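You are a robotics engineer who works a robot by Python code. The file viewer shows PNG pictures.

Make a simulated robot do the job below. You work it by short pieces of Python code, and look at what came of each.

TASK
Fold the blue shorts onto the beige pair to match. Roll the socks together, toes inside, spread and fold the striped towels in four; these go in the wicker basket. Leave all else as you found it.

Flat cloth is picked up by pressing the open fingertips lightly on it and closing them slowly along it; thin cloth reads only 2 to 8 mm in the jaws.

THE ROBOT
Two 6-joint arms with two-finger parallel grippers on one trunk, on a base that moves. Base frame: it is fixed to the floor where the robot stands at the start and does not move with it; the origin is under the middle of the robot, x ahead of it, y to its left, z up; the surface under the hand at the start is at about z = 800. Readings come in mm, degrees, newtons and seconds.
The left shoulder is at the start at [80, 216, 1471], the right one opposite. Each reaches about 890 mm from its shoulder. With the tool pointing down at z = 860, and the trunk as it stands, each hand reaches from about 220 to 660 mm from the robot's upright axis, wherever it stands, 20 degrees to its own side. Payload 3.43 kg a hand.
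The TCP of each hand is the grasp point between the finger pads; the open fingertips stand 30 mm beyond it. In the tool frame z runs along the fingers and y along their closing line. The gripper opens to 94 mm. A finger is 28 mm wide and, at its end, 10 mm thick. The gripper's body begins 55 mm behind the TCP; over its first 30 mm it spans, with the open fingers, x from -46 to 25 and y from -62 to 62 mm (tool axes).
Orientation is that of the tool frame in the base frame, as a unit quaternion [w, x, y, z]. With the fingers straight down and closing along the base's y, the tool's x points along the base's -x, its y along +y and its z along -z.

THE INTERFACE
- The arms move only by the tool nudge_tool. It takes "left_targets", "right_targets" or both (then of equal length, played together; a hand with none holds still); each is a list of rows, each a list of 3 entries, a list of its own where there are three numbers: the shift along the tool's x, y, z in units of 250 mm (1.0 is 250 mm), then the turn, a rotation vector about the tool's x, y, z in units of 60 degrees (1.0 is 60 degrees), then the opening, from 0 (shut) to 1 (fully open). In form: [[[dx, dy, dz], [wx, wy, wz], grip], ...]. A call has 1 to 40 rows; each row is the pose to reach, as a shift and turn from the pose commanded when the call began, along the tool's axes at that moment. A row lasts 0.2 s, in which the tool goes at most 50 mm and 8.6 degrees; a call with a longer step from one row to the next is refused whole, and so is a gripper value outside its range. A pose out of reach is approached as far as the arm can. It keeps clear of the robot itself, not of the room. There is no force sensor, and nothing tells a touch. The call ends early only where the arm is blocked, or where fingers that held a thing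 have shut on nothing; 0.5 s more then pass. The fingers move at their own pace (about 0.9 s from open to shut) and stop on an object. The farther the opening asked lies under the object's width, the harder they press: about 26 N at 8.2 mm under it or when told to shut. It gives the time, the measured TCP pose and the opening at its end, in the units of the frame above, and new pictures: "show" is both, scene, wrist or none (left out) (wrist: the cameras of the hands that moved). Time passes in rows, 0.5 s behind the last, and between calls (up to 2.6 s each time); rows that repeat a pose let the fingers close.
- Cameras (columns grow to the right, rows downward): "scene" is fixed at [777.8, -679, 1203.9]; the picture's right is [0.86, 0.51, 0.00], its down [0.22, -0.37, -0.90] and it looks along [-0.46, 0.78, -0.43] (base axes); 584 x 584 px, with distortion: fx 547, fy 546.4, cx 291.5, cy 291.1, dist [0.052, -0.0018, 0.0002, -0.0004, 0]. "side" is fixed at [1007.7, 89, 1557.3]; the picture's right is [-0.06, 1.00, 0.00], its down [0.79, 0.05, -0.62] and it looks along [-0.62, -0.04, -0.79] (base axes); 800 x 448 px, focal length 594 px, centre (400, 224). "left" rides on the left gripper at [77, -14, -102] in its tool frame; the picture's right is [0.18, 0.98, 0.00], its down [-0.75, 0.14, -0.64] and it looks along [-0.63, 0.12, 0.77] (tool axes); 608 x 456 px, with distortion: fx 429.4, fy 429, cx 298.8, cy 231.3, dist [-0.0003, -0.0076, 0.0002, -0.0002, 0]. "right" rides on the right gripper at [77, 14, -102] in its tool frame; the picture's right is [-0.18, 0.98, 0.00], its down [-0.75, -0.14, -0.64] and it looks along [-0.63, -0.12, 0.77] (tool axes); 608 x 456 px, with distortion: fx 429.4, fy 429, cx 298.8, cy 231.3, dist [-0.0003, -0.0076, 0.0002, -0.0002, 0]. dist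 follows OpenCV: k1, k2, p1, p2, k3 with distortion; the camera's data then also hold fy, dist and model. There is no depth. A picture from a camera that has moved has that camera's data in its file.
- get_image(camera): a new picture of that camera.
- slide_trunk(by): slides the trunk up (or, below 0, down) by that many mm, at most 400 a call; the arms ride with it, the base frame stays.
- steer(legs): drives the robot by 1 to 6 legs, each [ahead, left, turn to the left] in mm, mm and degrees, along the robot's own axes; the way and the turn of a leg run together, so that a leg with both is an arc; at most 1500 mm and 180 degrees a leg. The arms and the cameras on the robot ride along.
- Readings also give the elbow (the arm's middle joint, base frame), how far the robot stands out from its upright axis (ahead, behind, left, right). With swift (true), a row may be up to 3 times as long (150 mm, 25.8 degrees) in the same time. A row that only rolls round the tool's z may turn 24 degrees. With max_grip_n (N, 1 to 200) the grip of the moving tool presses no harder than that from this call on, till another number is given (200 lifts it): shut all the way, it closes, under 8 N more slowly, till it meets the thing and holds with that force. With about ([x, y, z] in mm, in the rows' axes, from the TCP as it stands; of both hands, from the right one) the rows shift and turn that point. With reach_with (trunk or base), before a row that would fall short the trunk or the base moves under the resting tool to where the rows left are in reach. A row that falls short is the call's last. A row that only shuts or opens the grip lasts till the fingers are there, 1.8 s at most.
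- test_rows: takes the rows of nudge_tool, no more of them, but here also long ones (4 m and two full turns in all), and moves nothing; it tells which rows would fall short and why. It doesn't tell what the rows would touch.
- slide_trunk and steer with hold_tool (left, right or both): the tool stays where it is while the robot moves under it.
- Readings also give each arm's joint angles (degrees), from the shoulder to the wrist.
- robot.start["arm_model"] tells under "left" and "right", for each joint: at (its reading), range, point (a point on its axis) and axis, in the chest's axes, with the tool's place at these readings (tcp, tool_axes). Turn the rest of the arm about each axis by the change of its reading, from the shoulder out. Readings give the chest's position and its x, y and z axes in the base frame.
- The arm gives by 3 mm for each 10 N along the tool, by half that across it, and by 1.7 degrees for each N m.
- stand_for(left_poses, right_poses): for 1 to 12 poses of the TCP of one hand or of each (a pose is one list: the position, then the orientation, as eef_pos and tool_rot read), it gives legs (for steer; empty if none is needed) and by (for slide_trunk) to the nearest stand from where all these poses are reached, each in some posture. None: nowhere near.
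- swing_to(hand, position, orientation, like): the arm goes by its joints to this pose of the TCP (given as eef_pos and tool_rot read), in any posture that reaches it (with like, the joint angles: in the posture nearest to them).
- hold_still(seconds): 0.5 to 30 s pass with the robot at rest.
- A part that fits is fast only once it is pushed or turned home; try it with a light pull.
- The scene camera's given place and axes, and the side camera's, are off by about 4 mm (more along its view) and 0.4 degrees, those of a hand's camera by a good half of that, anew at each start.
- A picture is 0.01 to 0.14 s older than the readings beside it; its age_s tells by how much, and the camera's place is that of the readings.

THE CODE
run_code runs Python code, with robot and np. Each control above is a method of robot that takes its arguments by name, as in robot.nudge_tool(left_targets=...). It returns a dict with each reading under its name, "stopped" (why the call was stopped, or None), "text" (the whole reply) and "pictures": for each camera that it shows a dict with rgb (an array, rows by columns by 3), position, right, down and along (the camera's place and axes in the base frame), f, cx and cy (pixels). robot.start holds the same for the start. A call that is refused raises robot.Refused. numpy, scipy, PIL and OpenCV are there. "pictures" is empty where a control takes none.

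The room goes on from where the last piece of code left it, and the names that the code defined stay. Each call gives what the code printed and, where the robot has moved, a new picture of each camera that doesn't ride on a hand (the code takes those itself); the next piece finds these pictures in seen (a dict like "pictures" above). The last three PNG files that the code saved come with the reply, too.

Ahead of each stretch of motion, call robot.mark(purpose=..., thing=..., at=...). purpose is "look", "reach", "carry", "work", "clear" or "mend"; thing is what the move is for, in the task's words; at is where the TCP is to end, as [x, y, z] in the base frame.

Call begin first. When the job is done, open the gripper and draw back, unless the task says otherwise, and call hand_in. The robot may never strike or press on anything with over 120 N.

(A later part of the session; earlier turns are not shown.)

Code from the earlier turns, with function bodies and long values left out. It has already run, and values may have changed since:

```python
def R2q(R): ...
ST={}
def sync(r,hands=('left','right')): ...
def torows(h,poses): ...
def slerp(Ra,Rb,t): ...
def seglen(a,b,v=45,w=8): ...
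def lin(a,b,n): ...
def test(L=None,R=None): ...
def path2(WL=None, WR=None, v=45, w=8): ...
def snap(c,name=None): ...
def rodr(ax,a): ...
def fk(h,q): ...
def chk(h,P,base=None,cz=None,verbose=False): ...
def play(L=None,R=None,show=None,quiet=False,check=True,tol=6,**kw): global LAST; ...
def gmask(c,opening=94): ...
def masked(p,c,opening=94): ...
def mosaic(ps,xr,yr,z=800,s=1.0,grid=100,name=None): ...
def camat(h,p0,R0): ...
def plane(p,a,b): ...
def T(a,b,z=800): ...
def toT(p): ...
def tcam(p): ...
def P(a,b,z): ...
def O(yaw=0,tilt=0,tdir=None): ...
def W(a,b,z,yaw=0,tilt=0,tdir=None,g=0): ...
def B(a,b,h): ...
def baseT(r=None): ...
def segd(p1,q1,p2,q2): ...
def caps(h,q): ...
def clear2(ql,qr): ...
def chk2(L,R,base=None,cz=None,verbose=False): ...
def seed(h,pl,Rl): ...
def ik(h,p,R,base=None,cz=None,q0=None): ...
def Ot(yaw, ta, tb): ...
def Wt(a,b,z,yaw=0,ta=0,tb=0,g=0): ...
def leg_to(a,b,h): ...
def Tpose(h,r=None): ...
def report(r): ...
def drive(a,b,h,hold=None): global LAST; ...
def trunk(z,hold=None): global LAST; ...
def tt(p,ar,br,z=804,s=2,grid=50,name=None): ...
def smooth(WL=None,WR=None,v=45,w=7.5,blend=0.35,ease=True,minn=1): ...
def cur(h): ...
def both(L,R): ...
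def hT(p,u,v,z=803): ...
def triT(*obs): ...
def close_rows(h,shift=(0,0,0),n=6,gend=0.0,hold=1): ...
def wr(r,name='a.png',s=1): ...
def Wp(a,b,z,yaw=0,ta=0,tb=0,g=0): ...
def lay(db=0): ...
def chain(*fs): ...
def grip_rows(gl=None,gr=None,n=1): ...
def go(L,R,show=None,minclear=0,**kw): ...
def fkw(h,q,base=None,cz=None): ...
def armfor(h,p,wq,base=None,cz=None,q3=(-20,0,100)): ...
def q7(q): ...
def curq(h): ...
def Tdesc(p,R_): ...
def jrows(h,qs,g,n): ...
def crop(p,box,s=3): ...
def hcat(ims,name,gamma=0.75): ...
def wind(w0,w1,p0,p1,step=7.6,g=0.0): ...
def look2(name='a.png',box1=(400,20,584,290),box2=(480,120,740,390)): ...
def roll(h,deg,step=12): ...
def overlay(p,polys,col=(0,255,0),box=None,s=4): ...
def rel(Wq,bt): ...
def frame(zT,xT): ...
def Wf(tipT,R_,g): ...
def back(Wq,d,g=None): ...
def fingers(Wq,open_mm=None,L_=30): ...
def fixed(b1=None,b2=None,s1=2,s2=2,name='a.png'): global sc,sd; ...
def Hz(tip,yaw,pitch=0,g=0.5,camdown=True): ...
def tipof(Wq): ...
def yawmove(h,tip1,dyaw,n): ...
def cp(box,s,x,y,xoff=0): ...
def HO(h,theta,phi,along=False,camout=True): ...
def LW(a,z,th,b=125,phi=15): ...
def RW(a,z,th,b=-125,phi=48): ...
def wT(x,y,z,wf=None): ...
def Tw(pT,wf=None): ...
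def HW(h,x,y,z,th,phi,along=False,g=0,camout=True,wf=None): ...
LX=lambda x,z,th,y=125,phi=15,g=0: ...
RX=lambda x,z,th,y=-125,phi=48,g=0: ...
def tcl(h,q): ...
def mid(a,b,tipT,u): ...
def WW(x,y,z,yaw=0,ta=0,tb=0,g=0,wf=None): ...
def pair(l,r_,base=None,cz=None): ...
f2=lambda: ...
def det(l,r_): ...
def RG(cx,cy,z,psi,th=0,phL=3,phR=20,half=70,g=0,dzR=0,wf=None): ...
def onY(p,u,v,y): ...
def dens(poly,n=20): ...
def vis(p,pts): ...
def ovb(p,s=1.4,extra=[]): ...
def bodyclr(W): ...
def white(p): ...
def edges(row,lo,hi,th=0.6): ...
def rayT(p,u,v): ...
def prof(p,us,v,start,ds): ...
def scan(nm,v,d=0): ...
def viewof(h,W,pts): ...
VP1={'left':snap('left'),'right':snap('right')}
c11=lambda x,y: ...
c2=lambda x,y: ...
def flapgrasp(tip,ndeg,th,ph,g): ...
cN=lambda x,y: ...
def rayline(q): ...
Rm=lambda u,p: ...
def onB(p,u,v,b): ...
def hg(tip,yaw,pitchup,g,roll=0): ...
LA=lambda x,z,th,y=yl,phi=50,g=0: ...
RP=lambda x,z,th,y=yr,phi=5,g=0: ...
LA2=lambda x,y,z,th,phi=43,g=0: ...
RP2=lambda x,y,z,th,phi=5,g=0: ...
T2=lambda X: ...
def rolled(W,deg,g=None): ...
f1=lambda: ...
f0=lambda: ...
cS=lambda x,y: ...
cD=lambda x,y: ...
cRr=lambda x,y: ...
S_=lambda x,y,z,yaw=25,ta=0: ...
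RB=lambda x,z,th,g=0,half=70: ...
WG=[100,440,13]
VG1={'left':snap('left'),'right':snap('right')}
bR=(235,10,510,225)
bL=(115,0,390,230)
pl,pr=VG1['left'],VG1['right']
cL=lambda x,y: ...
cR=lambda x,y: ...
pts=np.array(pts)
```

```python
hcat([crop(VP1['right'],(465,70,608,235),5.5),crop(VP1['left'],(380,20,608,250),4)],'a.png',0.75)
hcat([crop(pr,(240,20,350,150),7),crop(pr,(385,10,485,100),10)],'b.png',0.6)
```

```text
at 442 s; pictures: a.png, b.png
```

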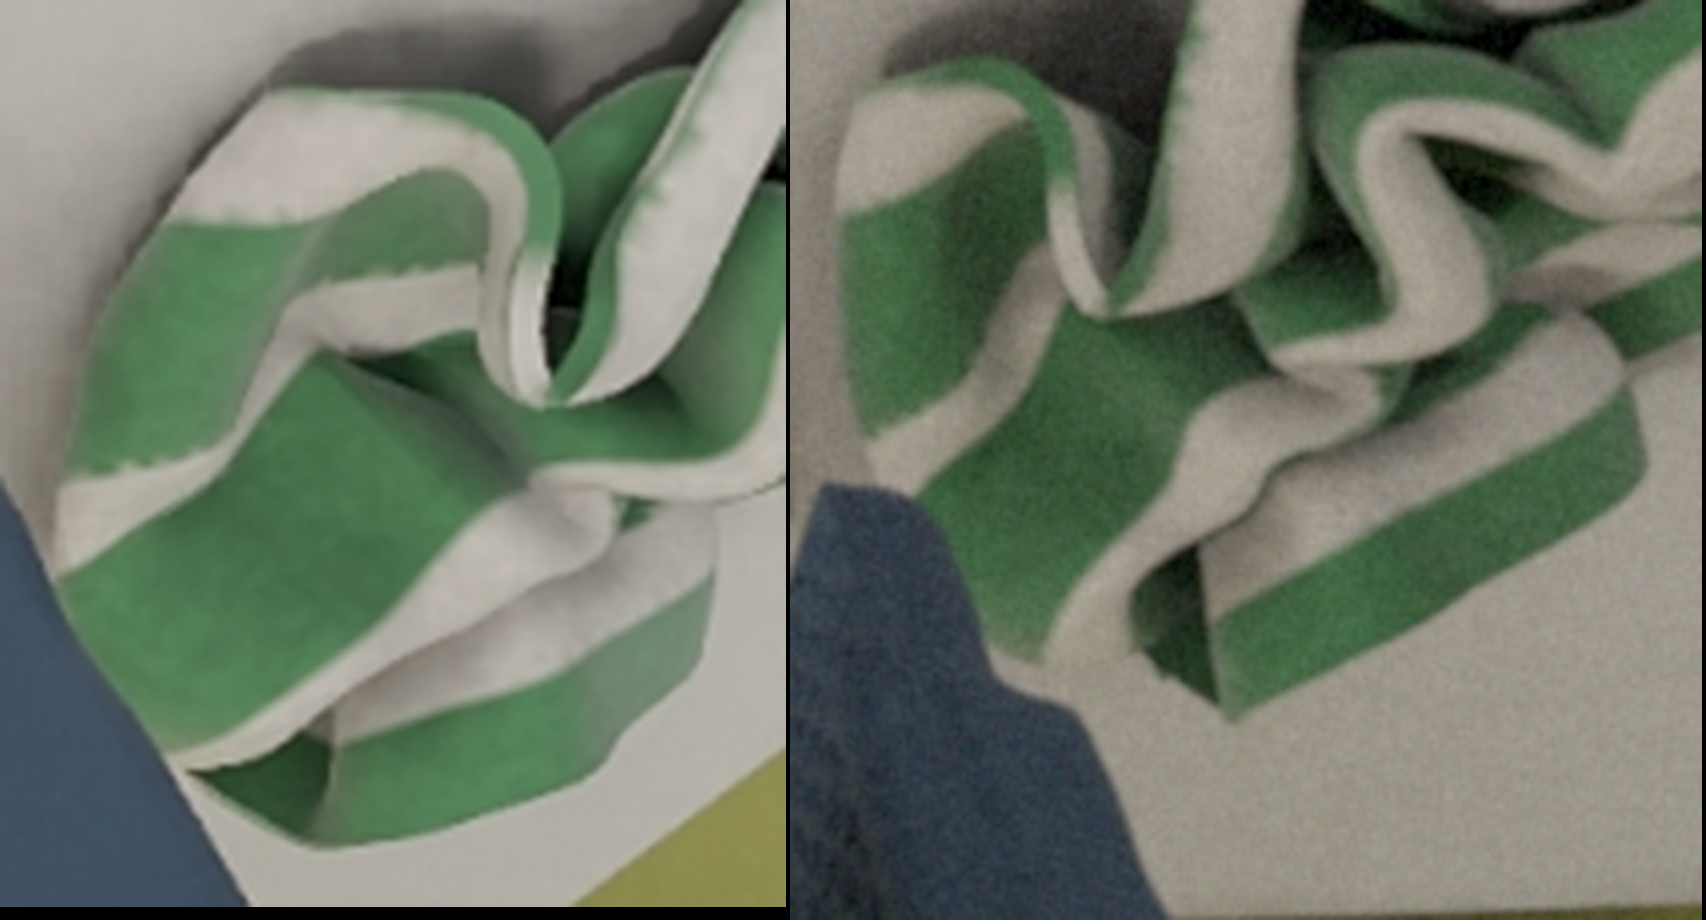

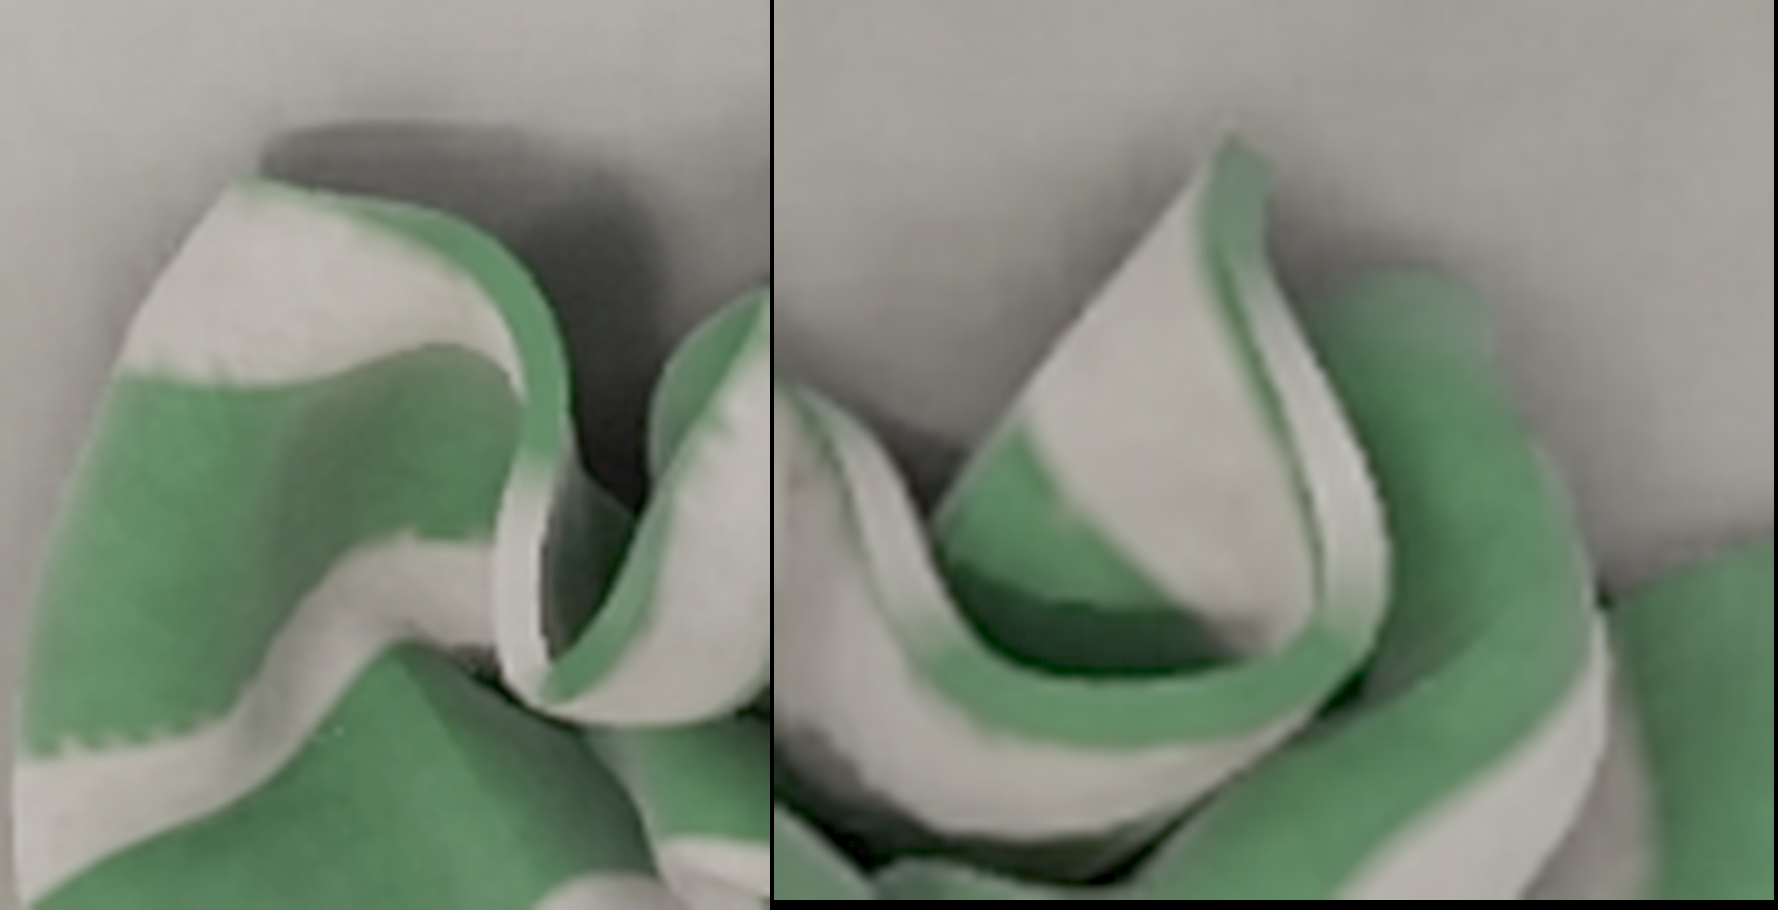

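```python
def zy(tip,z,y,g):
    z=np.array(z,float); z/=np.linalg.norm(z); y=np.array(y,float); y-=z*(y@z); y/=np.linalg.norm(y)
    return Wf(tip,frame(z,np.cross(y,z)),g)
G=zy([738,631,822],(0.72,0.10,-0.68),(-0.28,0.95,-0.16),0.24); Gp=back(G,55,0.26)
print(pair(G,cur('right')),det(G,cur('right')),det(Gp,cur('right')),'cam',np.round(toT(G[0]+G[1].apply([77,-14,-102]))))
wf=list(baseT())
Rr=HW('right',505,-185,1035,50,35,False,0.55,wf=wf)
L,R=smooth([back(G,100,0.3),Gp],[mid(cur('right'),Rr,wT(545,-150,1015,wf),0.6)[:2]+(0.55,),Rr],v=35,w=7.5)
print(len(L),chk2(L,R),pair(Gp,Rr)); t=test(L,R)
```

```text
L[-22  16  61 -23 -34  44] e0 m59 R[-13  21  95   4 -99  -8] e0 m16 clr[67. 69.] [(67, 'body', 'fing'), (82, 'fore', 'body'), (83, 'wrist', 'fing')] [(58, 'body', 'fing'), (83, 'wrist', 'fing'), (84, 'body', 'wrist')] cam [598. 581. 859.]
13 {'err': 0.2, 'marg': 17.0, 'arm': 57.2, 'trunk': 62.6, 'elbz': 1061.0} L[-24   8  80 -20 -44  41] e0 m67 R[  21   -7  121   50  -82 -119] e0 m26 clr[170.  63.]
every row is in reach
at 442 s; pictures: scene, side
```

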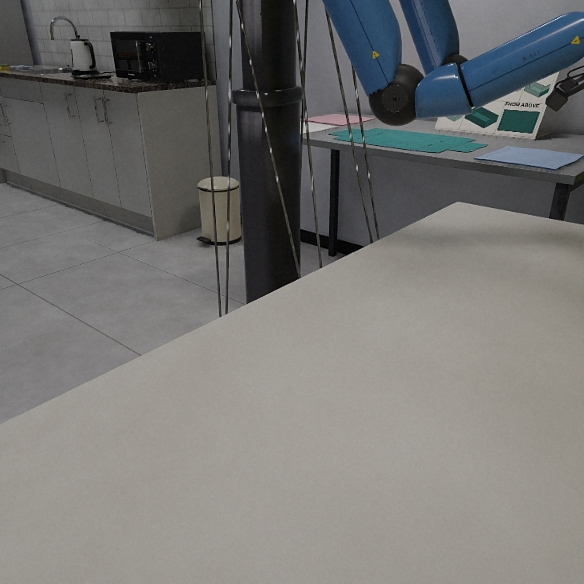

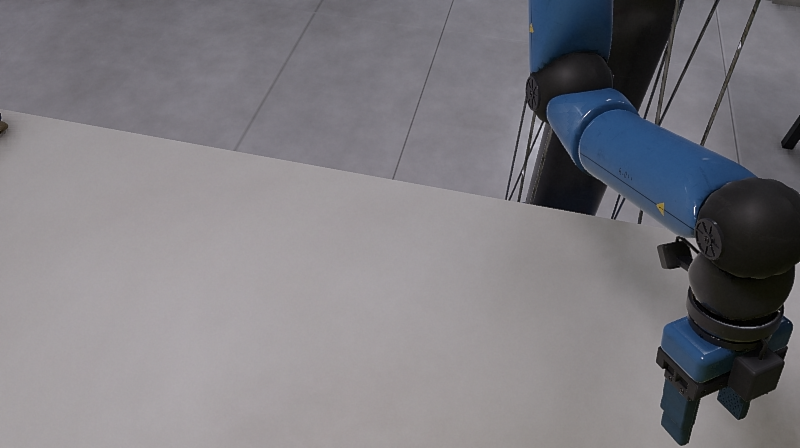

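```python
L,_=smooth([back(G,105,0.3),Gp],None,v=35,w=7.5)
robot.mark(purpose='reach',thing='green striped towel (corner)',at=[float(v) for v in G[0]])
r=go(L,None,show='wrist',minclear=10)
pl2=r['pictures']['left']; pr2=snap('right')
hcat([overlay(pl2,list(fingers(G))+[[P(717,628,806),P(718,625,824),P(729,637,841),P(748,617,830)]],box=(130,0,470,260),s=3.6),overlay(pr2,list(fingers(G)),box=(370,0,510,140),s=4.5)],'a.png',1)
```

```text
8 rows {'err': 0.1, 'marg': 16.0, 'arm': 43.8, 'trunk': 66.3, 'elbz': 1064.6} every row is in reach
left T[676.2 623.5 879.8] z-axis [0.73, 0.1, -0.68] y-axis [-0.28, 0.95, -0.16] grip 25.6 err [-0.3  1.  -0.3] j [-24, 8, 80, -20, -44, 40]
right T[ 697.8  498.1 1013.3] z-axis [0.24, 0.2, -0.95] y-axis [-0.57, 0.82, 0.03] grip 56.0 err [-0.1  1.1  0. ] j [-13, 21, 95, 4, -99, -8]
t 444.1 baseT [103.7 452.   12.5] chest z 1425.1 stopped None
at 444 s; pictures: scene, side, a.png
```

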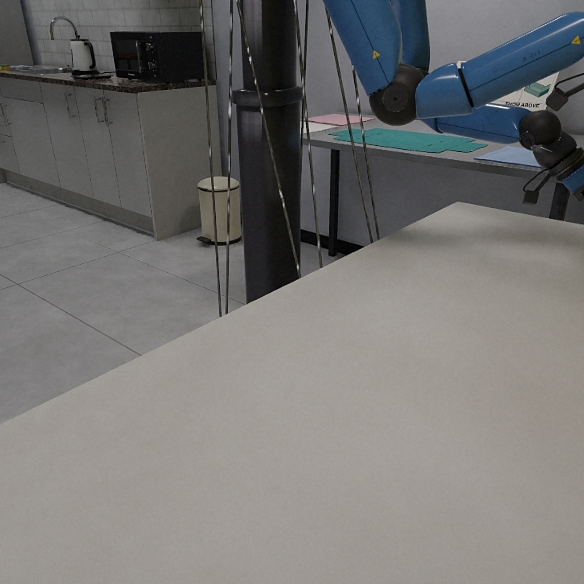

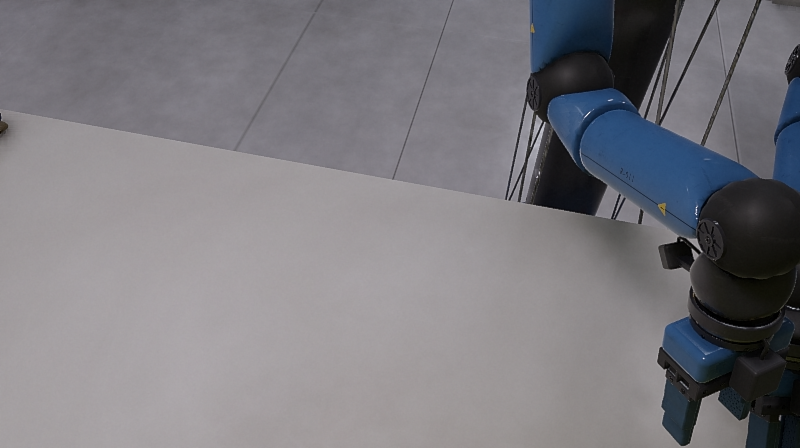

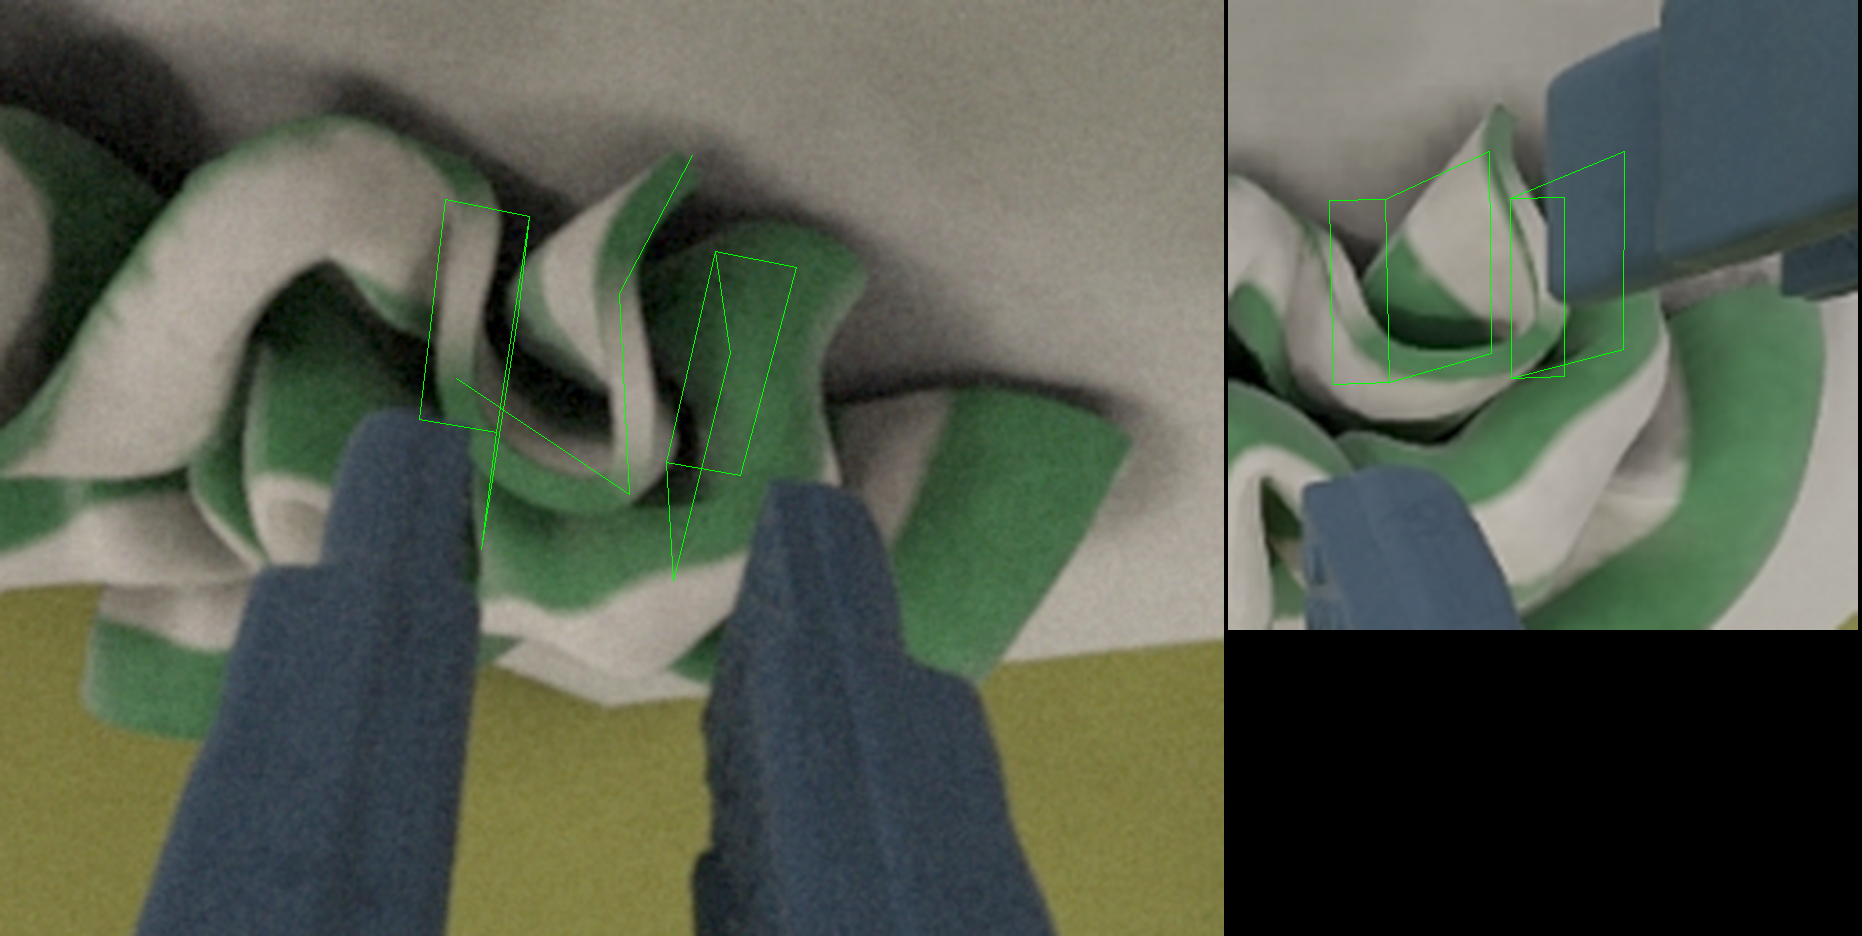

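```python
G=zy([735,629.5,818],(0.72,0.10,-0.68),(-0.28,0.95,-0.16),0.21)
L,R=chain(lambda:smooth([back(G,32,0.21),G],None,v=20,w=6),lambda:(close_rows('left',(0,0,0),3,hold=3),None))
r=go(L,None,show='wrist')
hcat([crop(r['pictures']['left'],(130,0,470,260),3.4),crop(snap('right'),(370,0,510,140),4.5)],'a.png',0.7)
```

```text
10 rows {'err': 0.0, 'marg': 16.0, 'arm': 58.8, 'trunk': 67.1, 'elbz': 1072.9} every row is in reach
left T[712.4 627.5 838.7] z-axis [0.73, 0.1, -0.68] y-axis [-0.28, 0.95, -0.16] grip 2.8 err [-0.9  1.   0.2] j [-22, 16, 61, -24, -34, 44]
right T[ 697.7  498.2 1013.4] z-axis [0.24, 0.2, -0.95] y-axis [-0.57, 0.82, 0.03] grip 56.0 err [-0.2  1.2  0.1] j [-13, 21, 95, 4, -99, -8]
t 451.7 baseT [103.6 452.   12.5] chest z 1425.1 stopped None
at 452 s; pictures: scene, side, a.png
```

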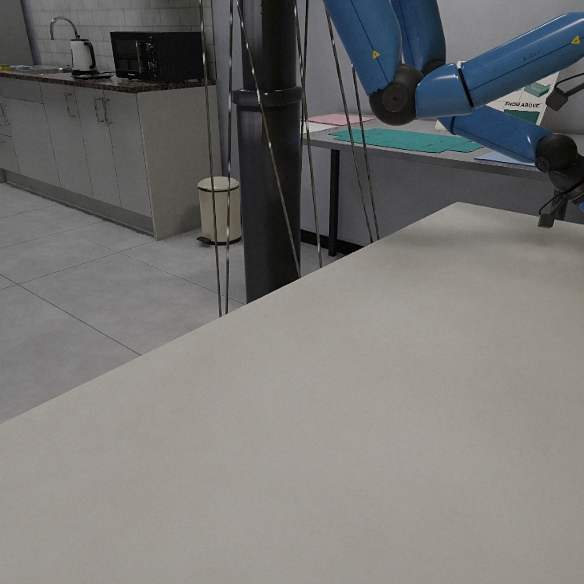

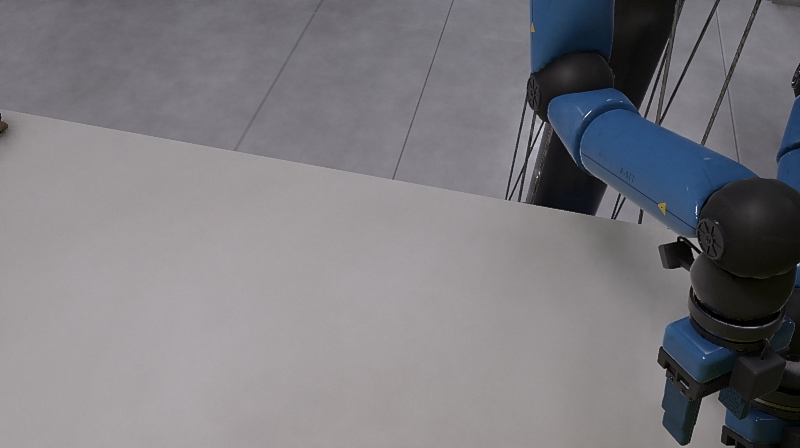

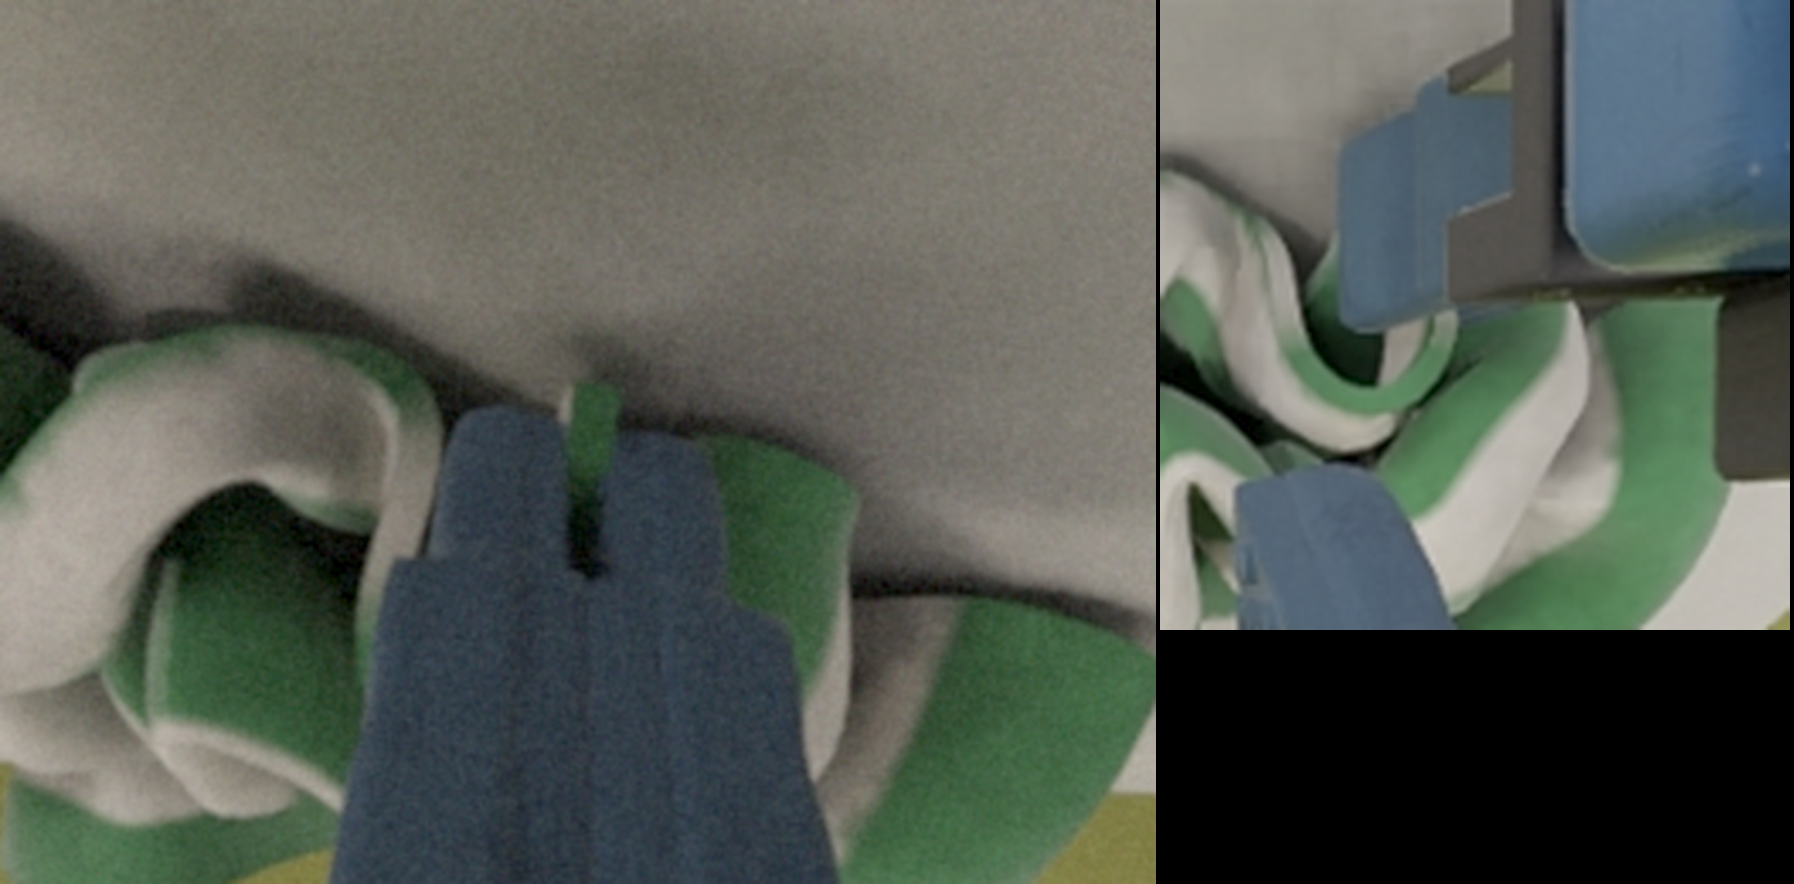

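```python
wf=list(baseT())
H0=HW('left',510,40,1288,25,66,True,0,wf=wf)
W1=Wf(wT(630,45,920,wf),slerp(G[1],H0[1],0.1),0)
W2=WW(570,55,1110,45,42,-22,0,wf=wf)
Rr=hg(wT(475,-175,1030,wf),52+wf[2],-30,0.5,180)
r0=cur('right')
Rm=lambda u,p:Wf(wT(*p,wf),slerp(r0[1],Rr[1],u),0.5)
L,R=smooth([W1,W2,H0],[Rm(0.3,(560,-150,1000)),Rm(0.75,(505,-180,1020)),Rr],v=42,w=8)
print(len(L),chk2(L,R),pair(H0,Rr))
robot.mark(purpose='carry',thing='green striped towel (lift to spread it)',at=[float(v) for v in HW('left',510,40,1288,25,66,True,0,wf=[104,40,0])[0]])
r=go(L,R,minclear=15)
print([k for k in r if 'grip' in k])
if r[[k for k in r if 'grip' in k and 'left' in k][0]]>1.5:
    r=drive(104,40,0)
    r=robot.hold_still(seconds=1.5); LAST=r
sc=snap('scene'); sd=snap('side'); pr=snap('right'); pl=snap('left')
hcat([crop(sc,(370,0,530,360),2.8),crop(sd,(220,0,400,360),2.8)],'a.png',0.75)
hcat([crop(pl,(0,0,608,456),1.4),crop(pr,(0,0,608,456),1.6)],'b.png',0.7)
```

```text
17 {'err': 0.2, 'marg': 5.4, 'arm': 70.2, 'trunk': 59.5, 'elbz': 1061.0} L[   6   27  122   75 -106  121] e0 m9 R[ 24  -8 120  57 -90 -64] e0 m25 clr[299.  59.]
17 rows {'err': 0.2, 'marg': 5.4, 'arm': 70.2, 'trunk': 59.5, 'elbz': 1061.0} every row is in reach
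left T[ 581.6  628.3 1298.9] z-axis [0.37, -0.85, -0.37] y-axis [-0.88, -0.2, -0.42] grip 2.8 err [-0.3  1.3 -0.2] j [6, 27, 122, 75, -106, 121]
right T[ 593.5  360.5 1045.9] z-axis [0.37, 0.78, -0.5] y-axis [-0.9, 0.43, 0.0] grip 48.0 err [-0.5  0.   0.9] j [24, -8, 120, 57, -90, -63]
t 456.3 baseT [103.6 452.   12.5] chest z 1425.1 stopped None
['left_grip_width', 'right_grip_width']
left T[ 610.   112.9 1298.9] z-axis [0.17, -0.91, -0.37] y-axis [-0.91, -0.0, -0.42] grip 2.8 err [0. 0. 0.] j [6, 27, 122, 75, -106, 121]
right T[ 564.7 -151.5 1046.3] z-axis [0.53, 0.68, -0.5] y-axis [-0.79, 0.62, 0.0] grip 48.0 err [0. 0. 0.] j [24, -8, 120, 57, -90, -63]
t 459.5 baseT [104.9  39.6   0.3] chest z 1425.1 stopped None
at 461 s; pictures: scene, side, a.png, b.png
```

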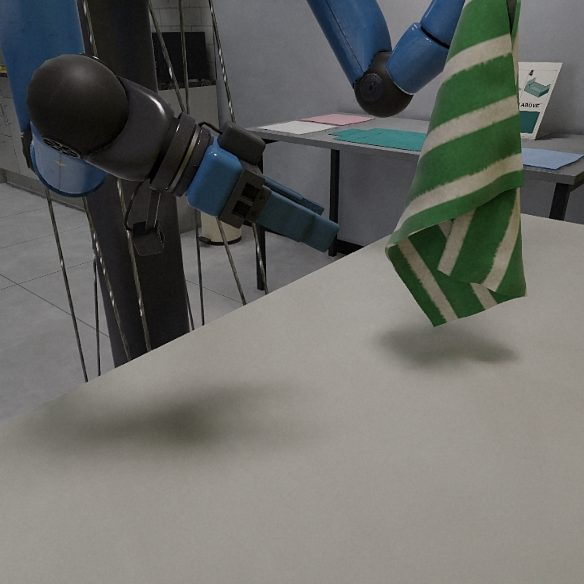

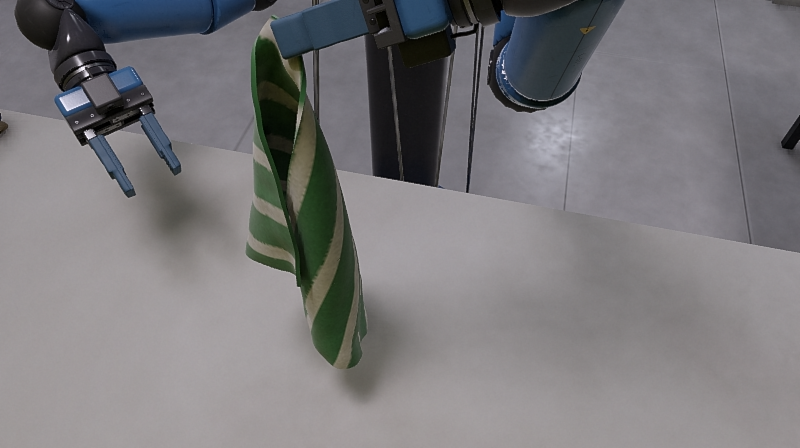

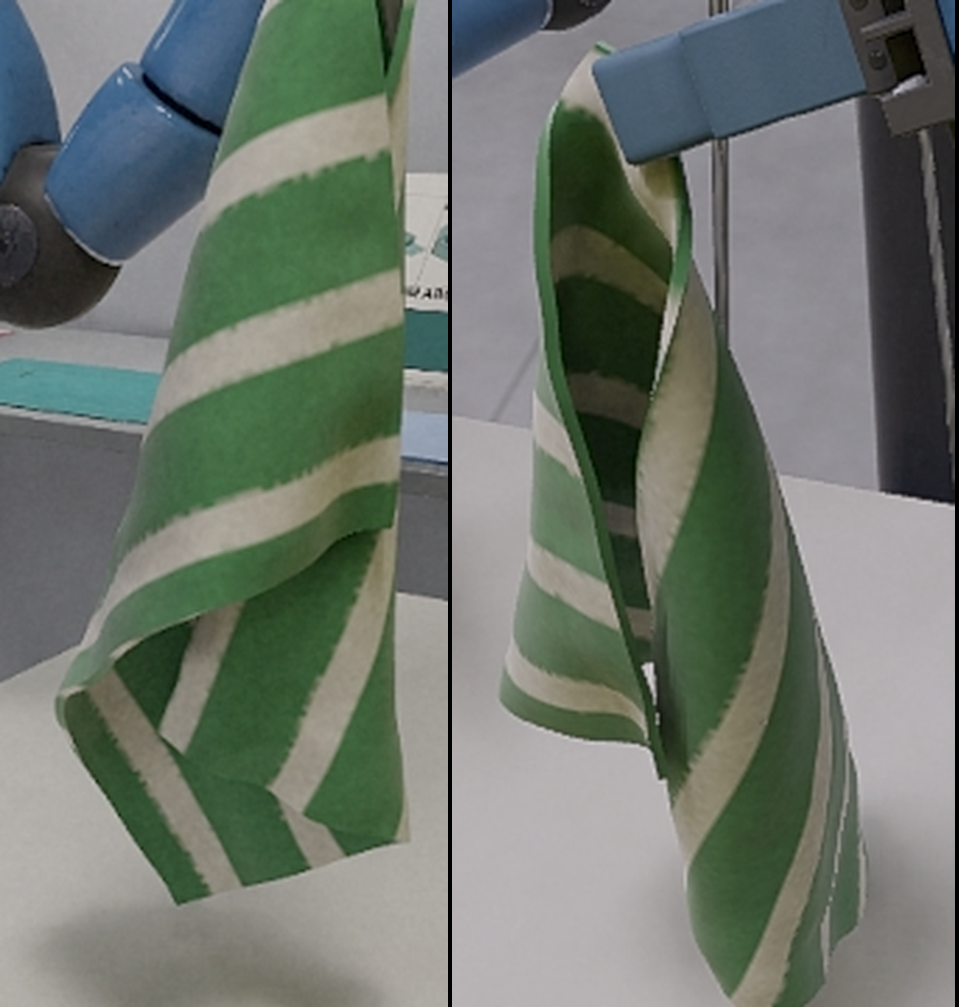

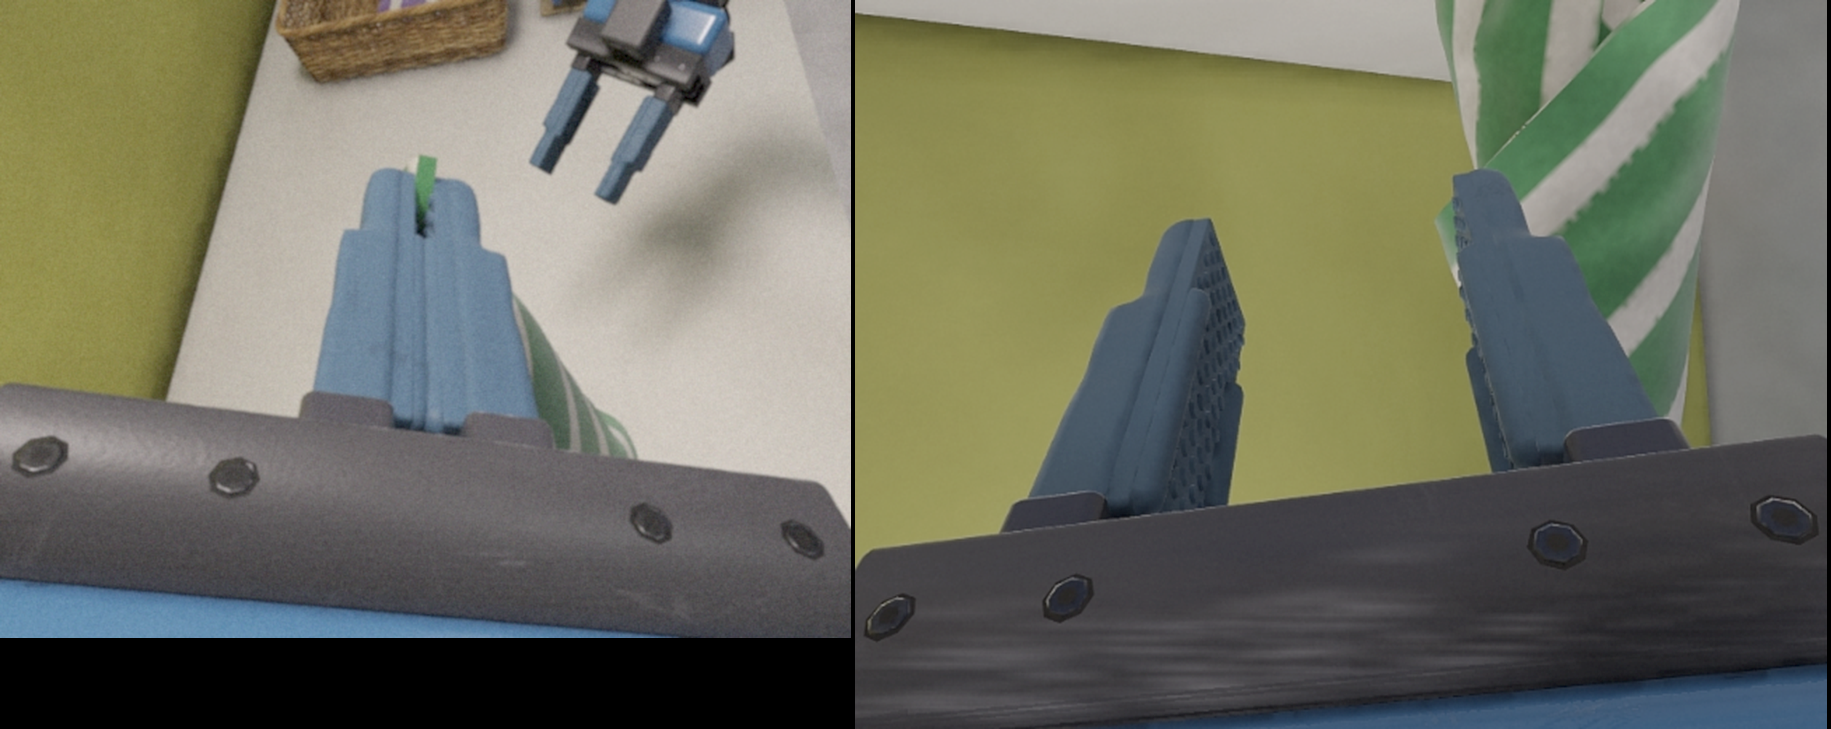

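```python
H1=rolled(cur('left'),85)
print(pair(H1,cur('right')))
L=lin(cur('left'),rolled(cur('left'),6),1)+lin(rolled(cur('left'),6),rolled(cur('left'),79),6)+[H1]*6
robot.mark(purpose='work',thing='green striped towel (turn its hem to the other hand)',at=[float(v) for v in H1[0]])
r=go(L,None,minclear=15)
sc=snap('scene'); sd=snap('side'); pr=snap('right'); pl=snap('left')
hcat([crop(sc,(370,0,530,360),2.8),crop(sd,(200,0,400,360),2.8)],'a.png',0.75)
hcat([crop(pl,(0,0,608,456),1.4),crop(pr,(0,0,608,456),1.6)],'b.png',0.7)
```

```text
L[   6   27  122   75 -106   36] e0 m9 R[ 24  -8 121  57 -89 -63] e0 m26 clr[299.  59.]
13 rows {'err': 0.1, 'marg': 8.7, 'arm': 299.4, 'trunk': 58.6, 'elbz': 1061.3} every row is in reach
left T[ 610.   110.9 1298.5] z-axis [0.18, -0.91, -0.37] y-axis [0.3, 0.41, -0.86] grip 2.8 err [-0.  -2.  -0.4] j [6, 27, 122, 75, -106, 36]
right T[ 564.7 -153.1 1046. ] z-axis [0.53, 0.68, -0.5] y-axis [-0.79, 0.61, 0.0] grip 48.0 err [ 0.1 -1.6 -0.3] j [24, -8, 120, 57, -90, -63]
t 464.3 baseT [105.   39.4   0.3] chest z 1425.1 stopped None
at 465 s; pictures: scene, side, a.png, b.png
```

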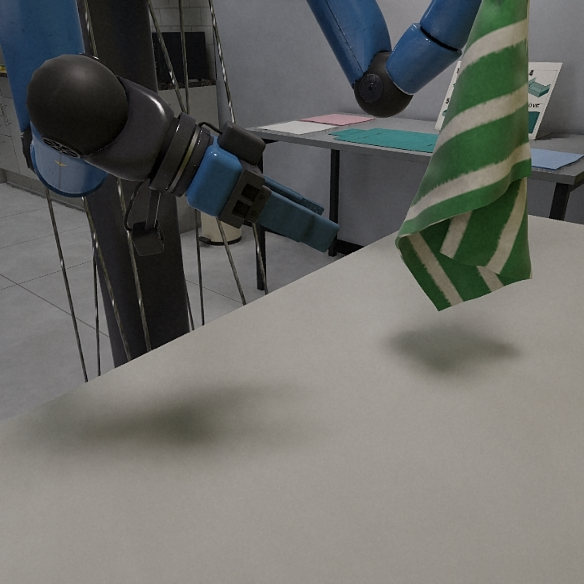

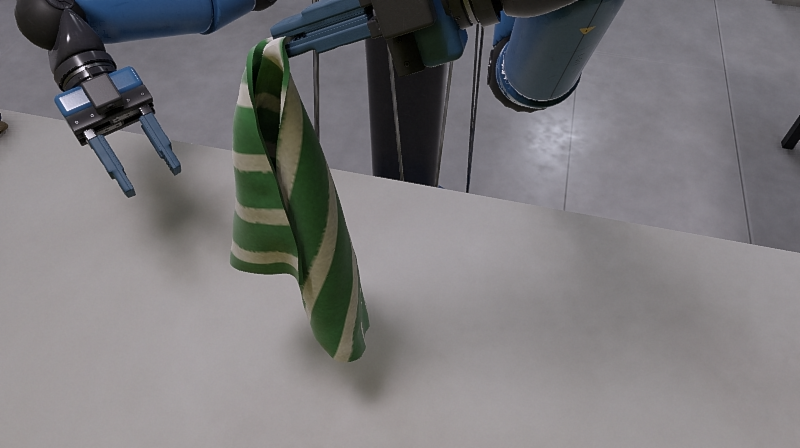

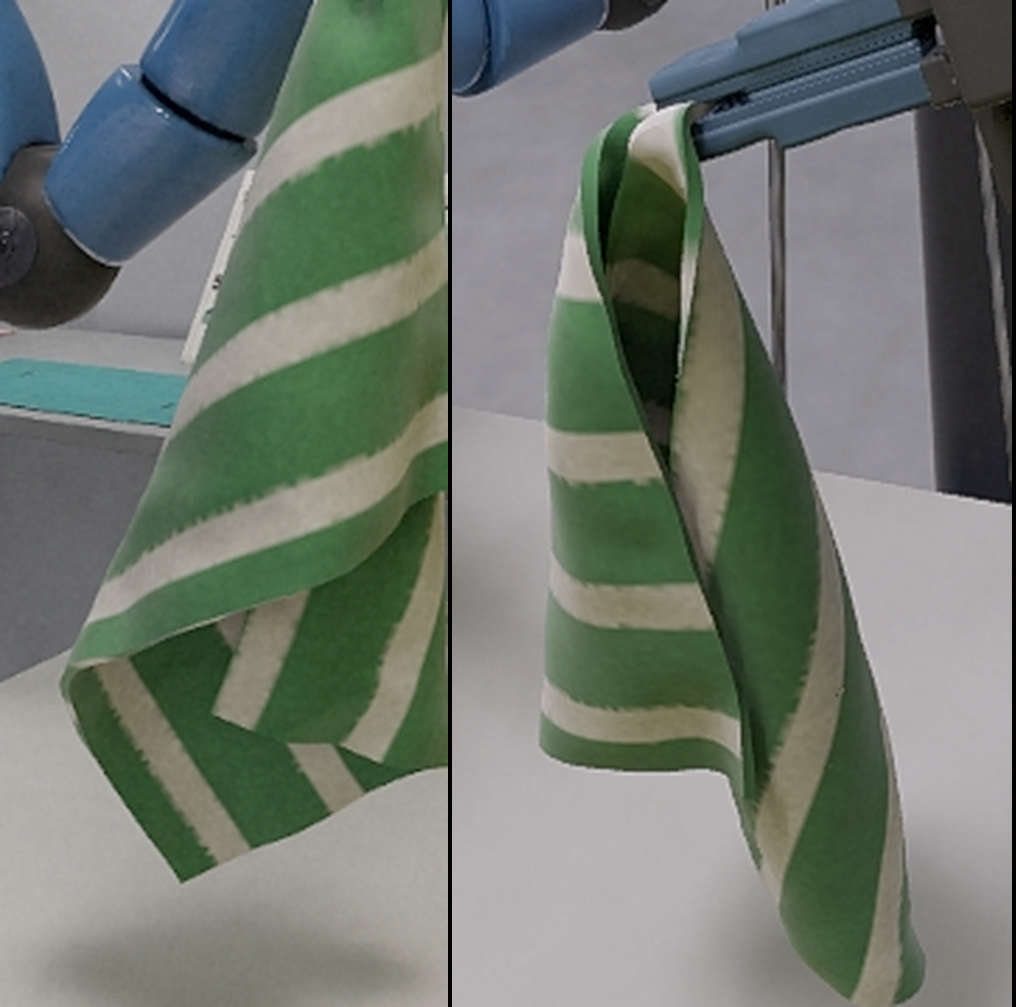

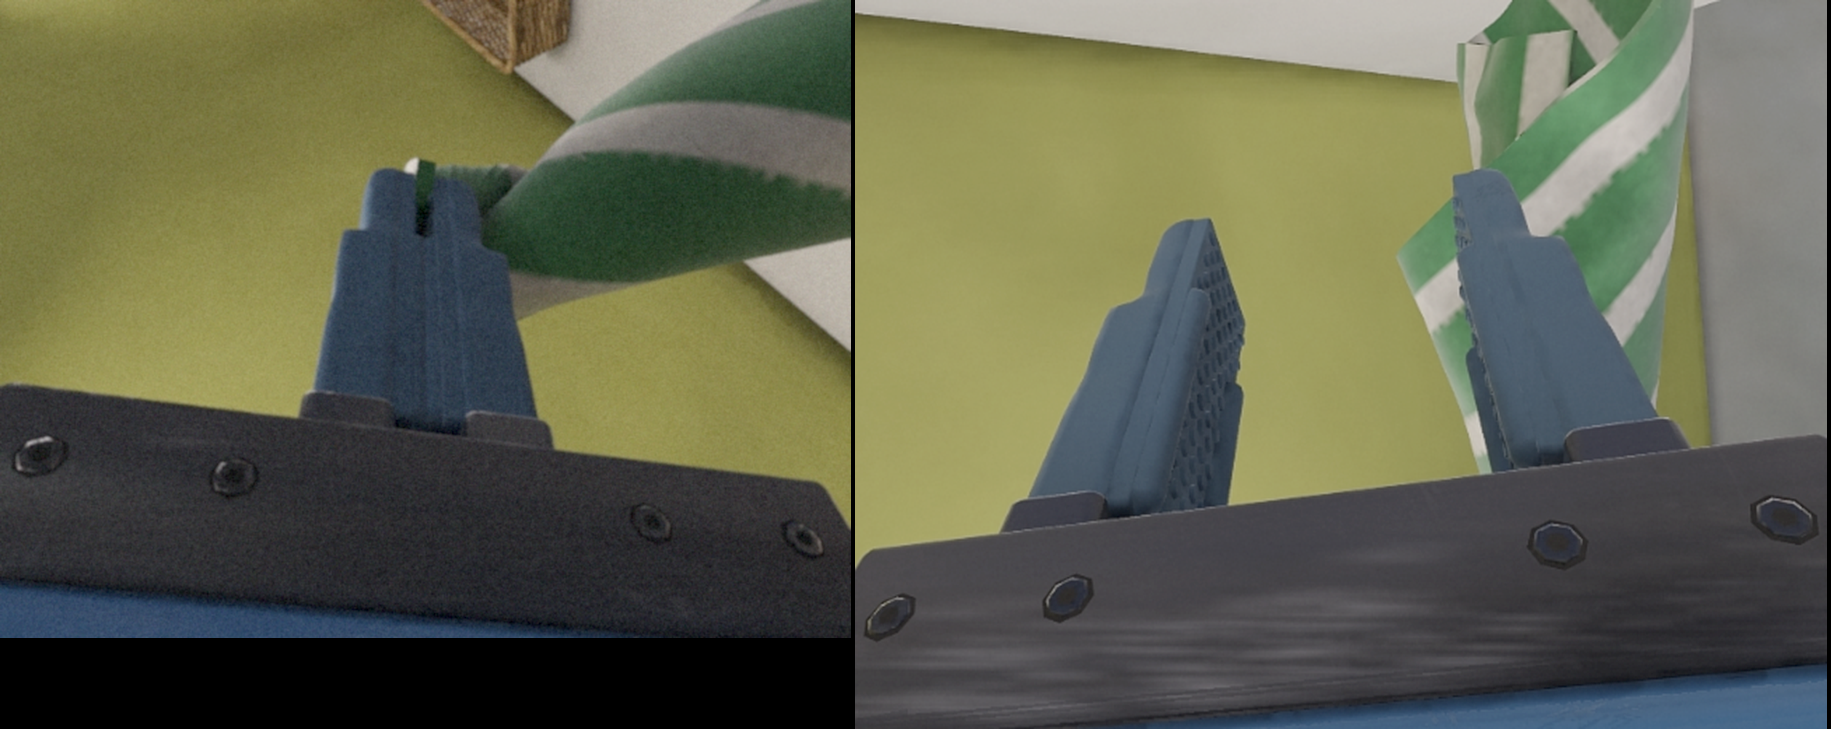

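```python
bs=(440,110,550,230); bd=(225,195,335,315); br=(325,70,500,260)
hcat([crop(sc,bs,5.5),crop(sd,bd,5.5),crop(pr,br,3.4)],'a.png',0.7)
```

```text
at 465 s; pictures: a.png
```

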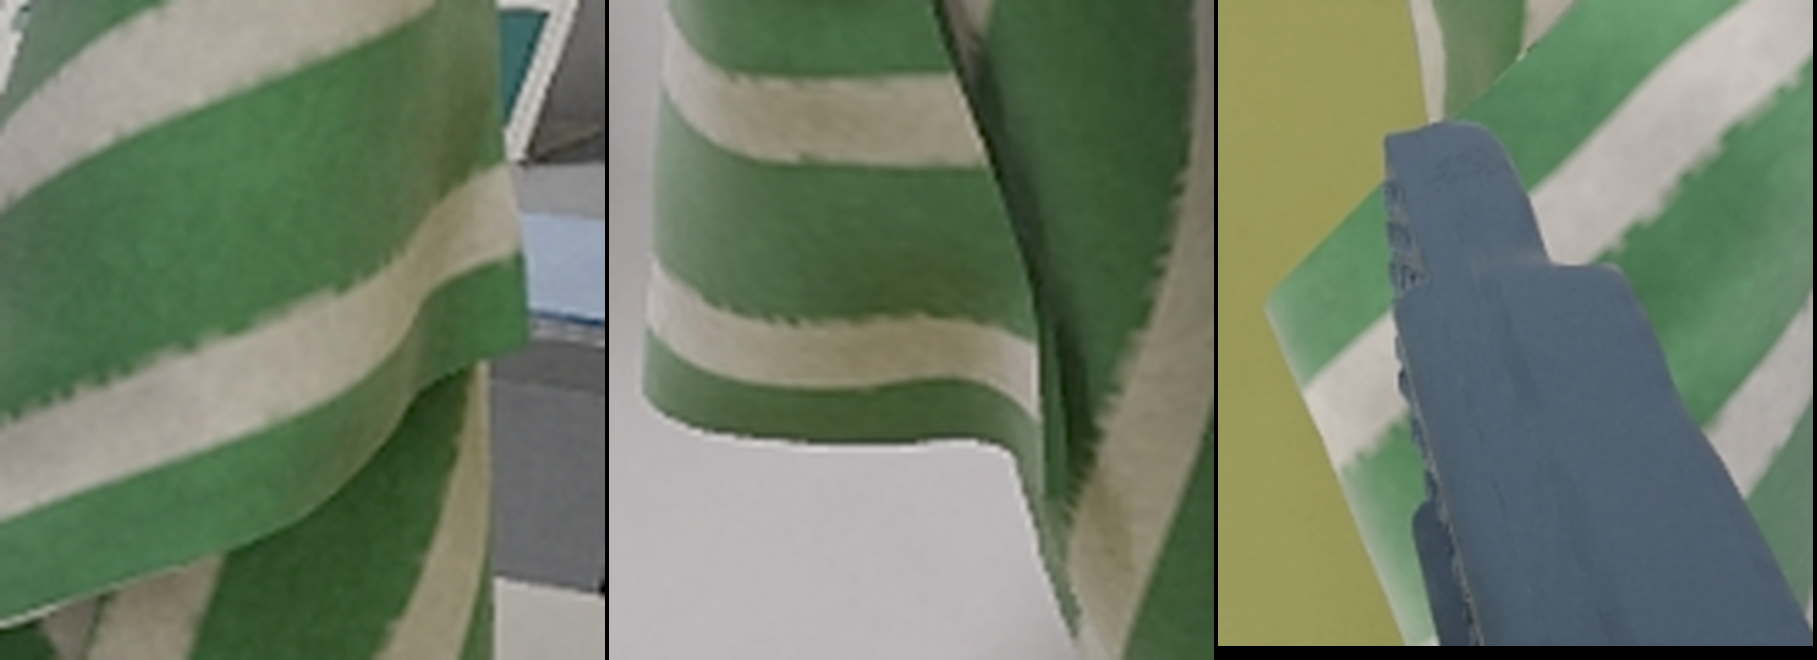

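```python
cS=lambda x,y:(sc,*cp(bs,5.5,x,y)); cD=lambda x,y:(sd,*cp(bd,5.5,x,y,609)); cRr=lambda x,y:(pr,*cp(br,3.4,x,y,1218))
for nm,obs in (('corner',[cS(528,347),cD(1045,498)]),('corner3',[cS(528,347),cD(1045,498),cRr(1266,300)]),('edge w lo',[cS(521,252),cD(1040,420)]),('edge w hi',[cS(508,163),cD(1037,340)]),('hem bend',[cS(415,397),cD(985,442)]),('hem mid',[cS(290,520),cD(800,440)])):
    X,res=triT(*obs); print(nm,np.round(X),res)
print('lobe outline (scene) at b=85..110',[onB(sc,*cp(bs,5.5,487,370),b) for b in (85,100,115)])
print('lobe (side) near the corner',[np.round(hT(sd,*cp(bd,5.5,1110,470,609),z)) for z in (1000,1020,1040)])
for nm,obs in (('Ca',[(sc,446.5,255.3),(pr,447,20)]),):
    X,res=triT(*obs); print(nm,np.round(X),res)
print('Cd',[onB(sc,435,315,b) for b in (80,100,120)])
```

```text
corner [ 695.  100. 1061.] [0.3 0.3]
corner3 [ 704.   85. 1051.] [14.  18.8 28.4]
edge w lo [ 690.  100. 1079.] [0.2 0.2]
edge w hi [ 684.  100. 1096.] [0.2 0.2]
hem bend [ 681.   82. 1052.] [0.2 0.2]
hem mid [ 677.   41. 1035.] [1.2 1.2]
lobe outline (scene) at b=85..110 [array([ 693.,   85., 1059.]), array([ 688.,  100., 1055.]), array([ 683.,  115., 1052.])]
lobe (side) near the corner [array([ 650.,   90., 1000.]), array([ 662.,   96., 1020.]), array([ 674.,  103., 1040.])]
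Ca [614.  83. 949.] [0.1 0.1]
Cd [array([610.,  80., 863.]), array([601., 100., 852.]), array([592., 120., 841.])]
at 465 s; pictures: none, as the robot has not moved
```

```python
print(np.round(tipof(cur('left'))))
Hup=(ST['left'][0]+np.array([0,0,45.]),ST['left'][1],0)
Gd=hg([612,100,922],18,-18,0.5,180); Gp=back(Gd,100,0.5)
print(pair(Hup,Gd),pair(Hup,Gp))
M=hg([520,-30,975],38,-28,0.5,180)
Hm=(ST['left'][0]+np.array([0,0,35.]),ST['left'][1],0)
L,R=smooth([Hm,Hup],[M,Gp],v=35,w=7); print(len(L),chk2(L,R)); t=test(L,R)
```

```text
[ 615.   86. 1288.]
L[   6   34  123   77 -108   43] e0 m7 R[-44  -8  93 -61 -28  67] e0 m54 clr[172.  54.] L[   6   34  123   77 -108   43] e0 m7 R[-55 -22 110 -64 -40  71] e0 m37 clr[159.  33.]
9 {'err': 0.2, 'marg': 7.0, 'arm': 159.1, 'trunk': 32.7, 'elbz': 1062.5}
every row is in reach
at 467 s; pictures: scene, side
```

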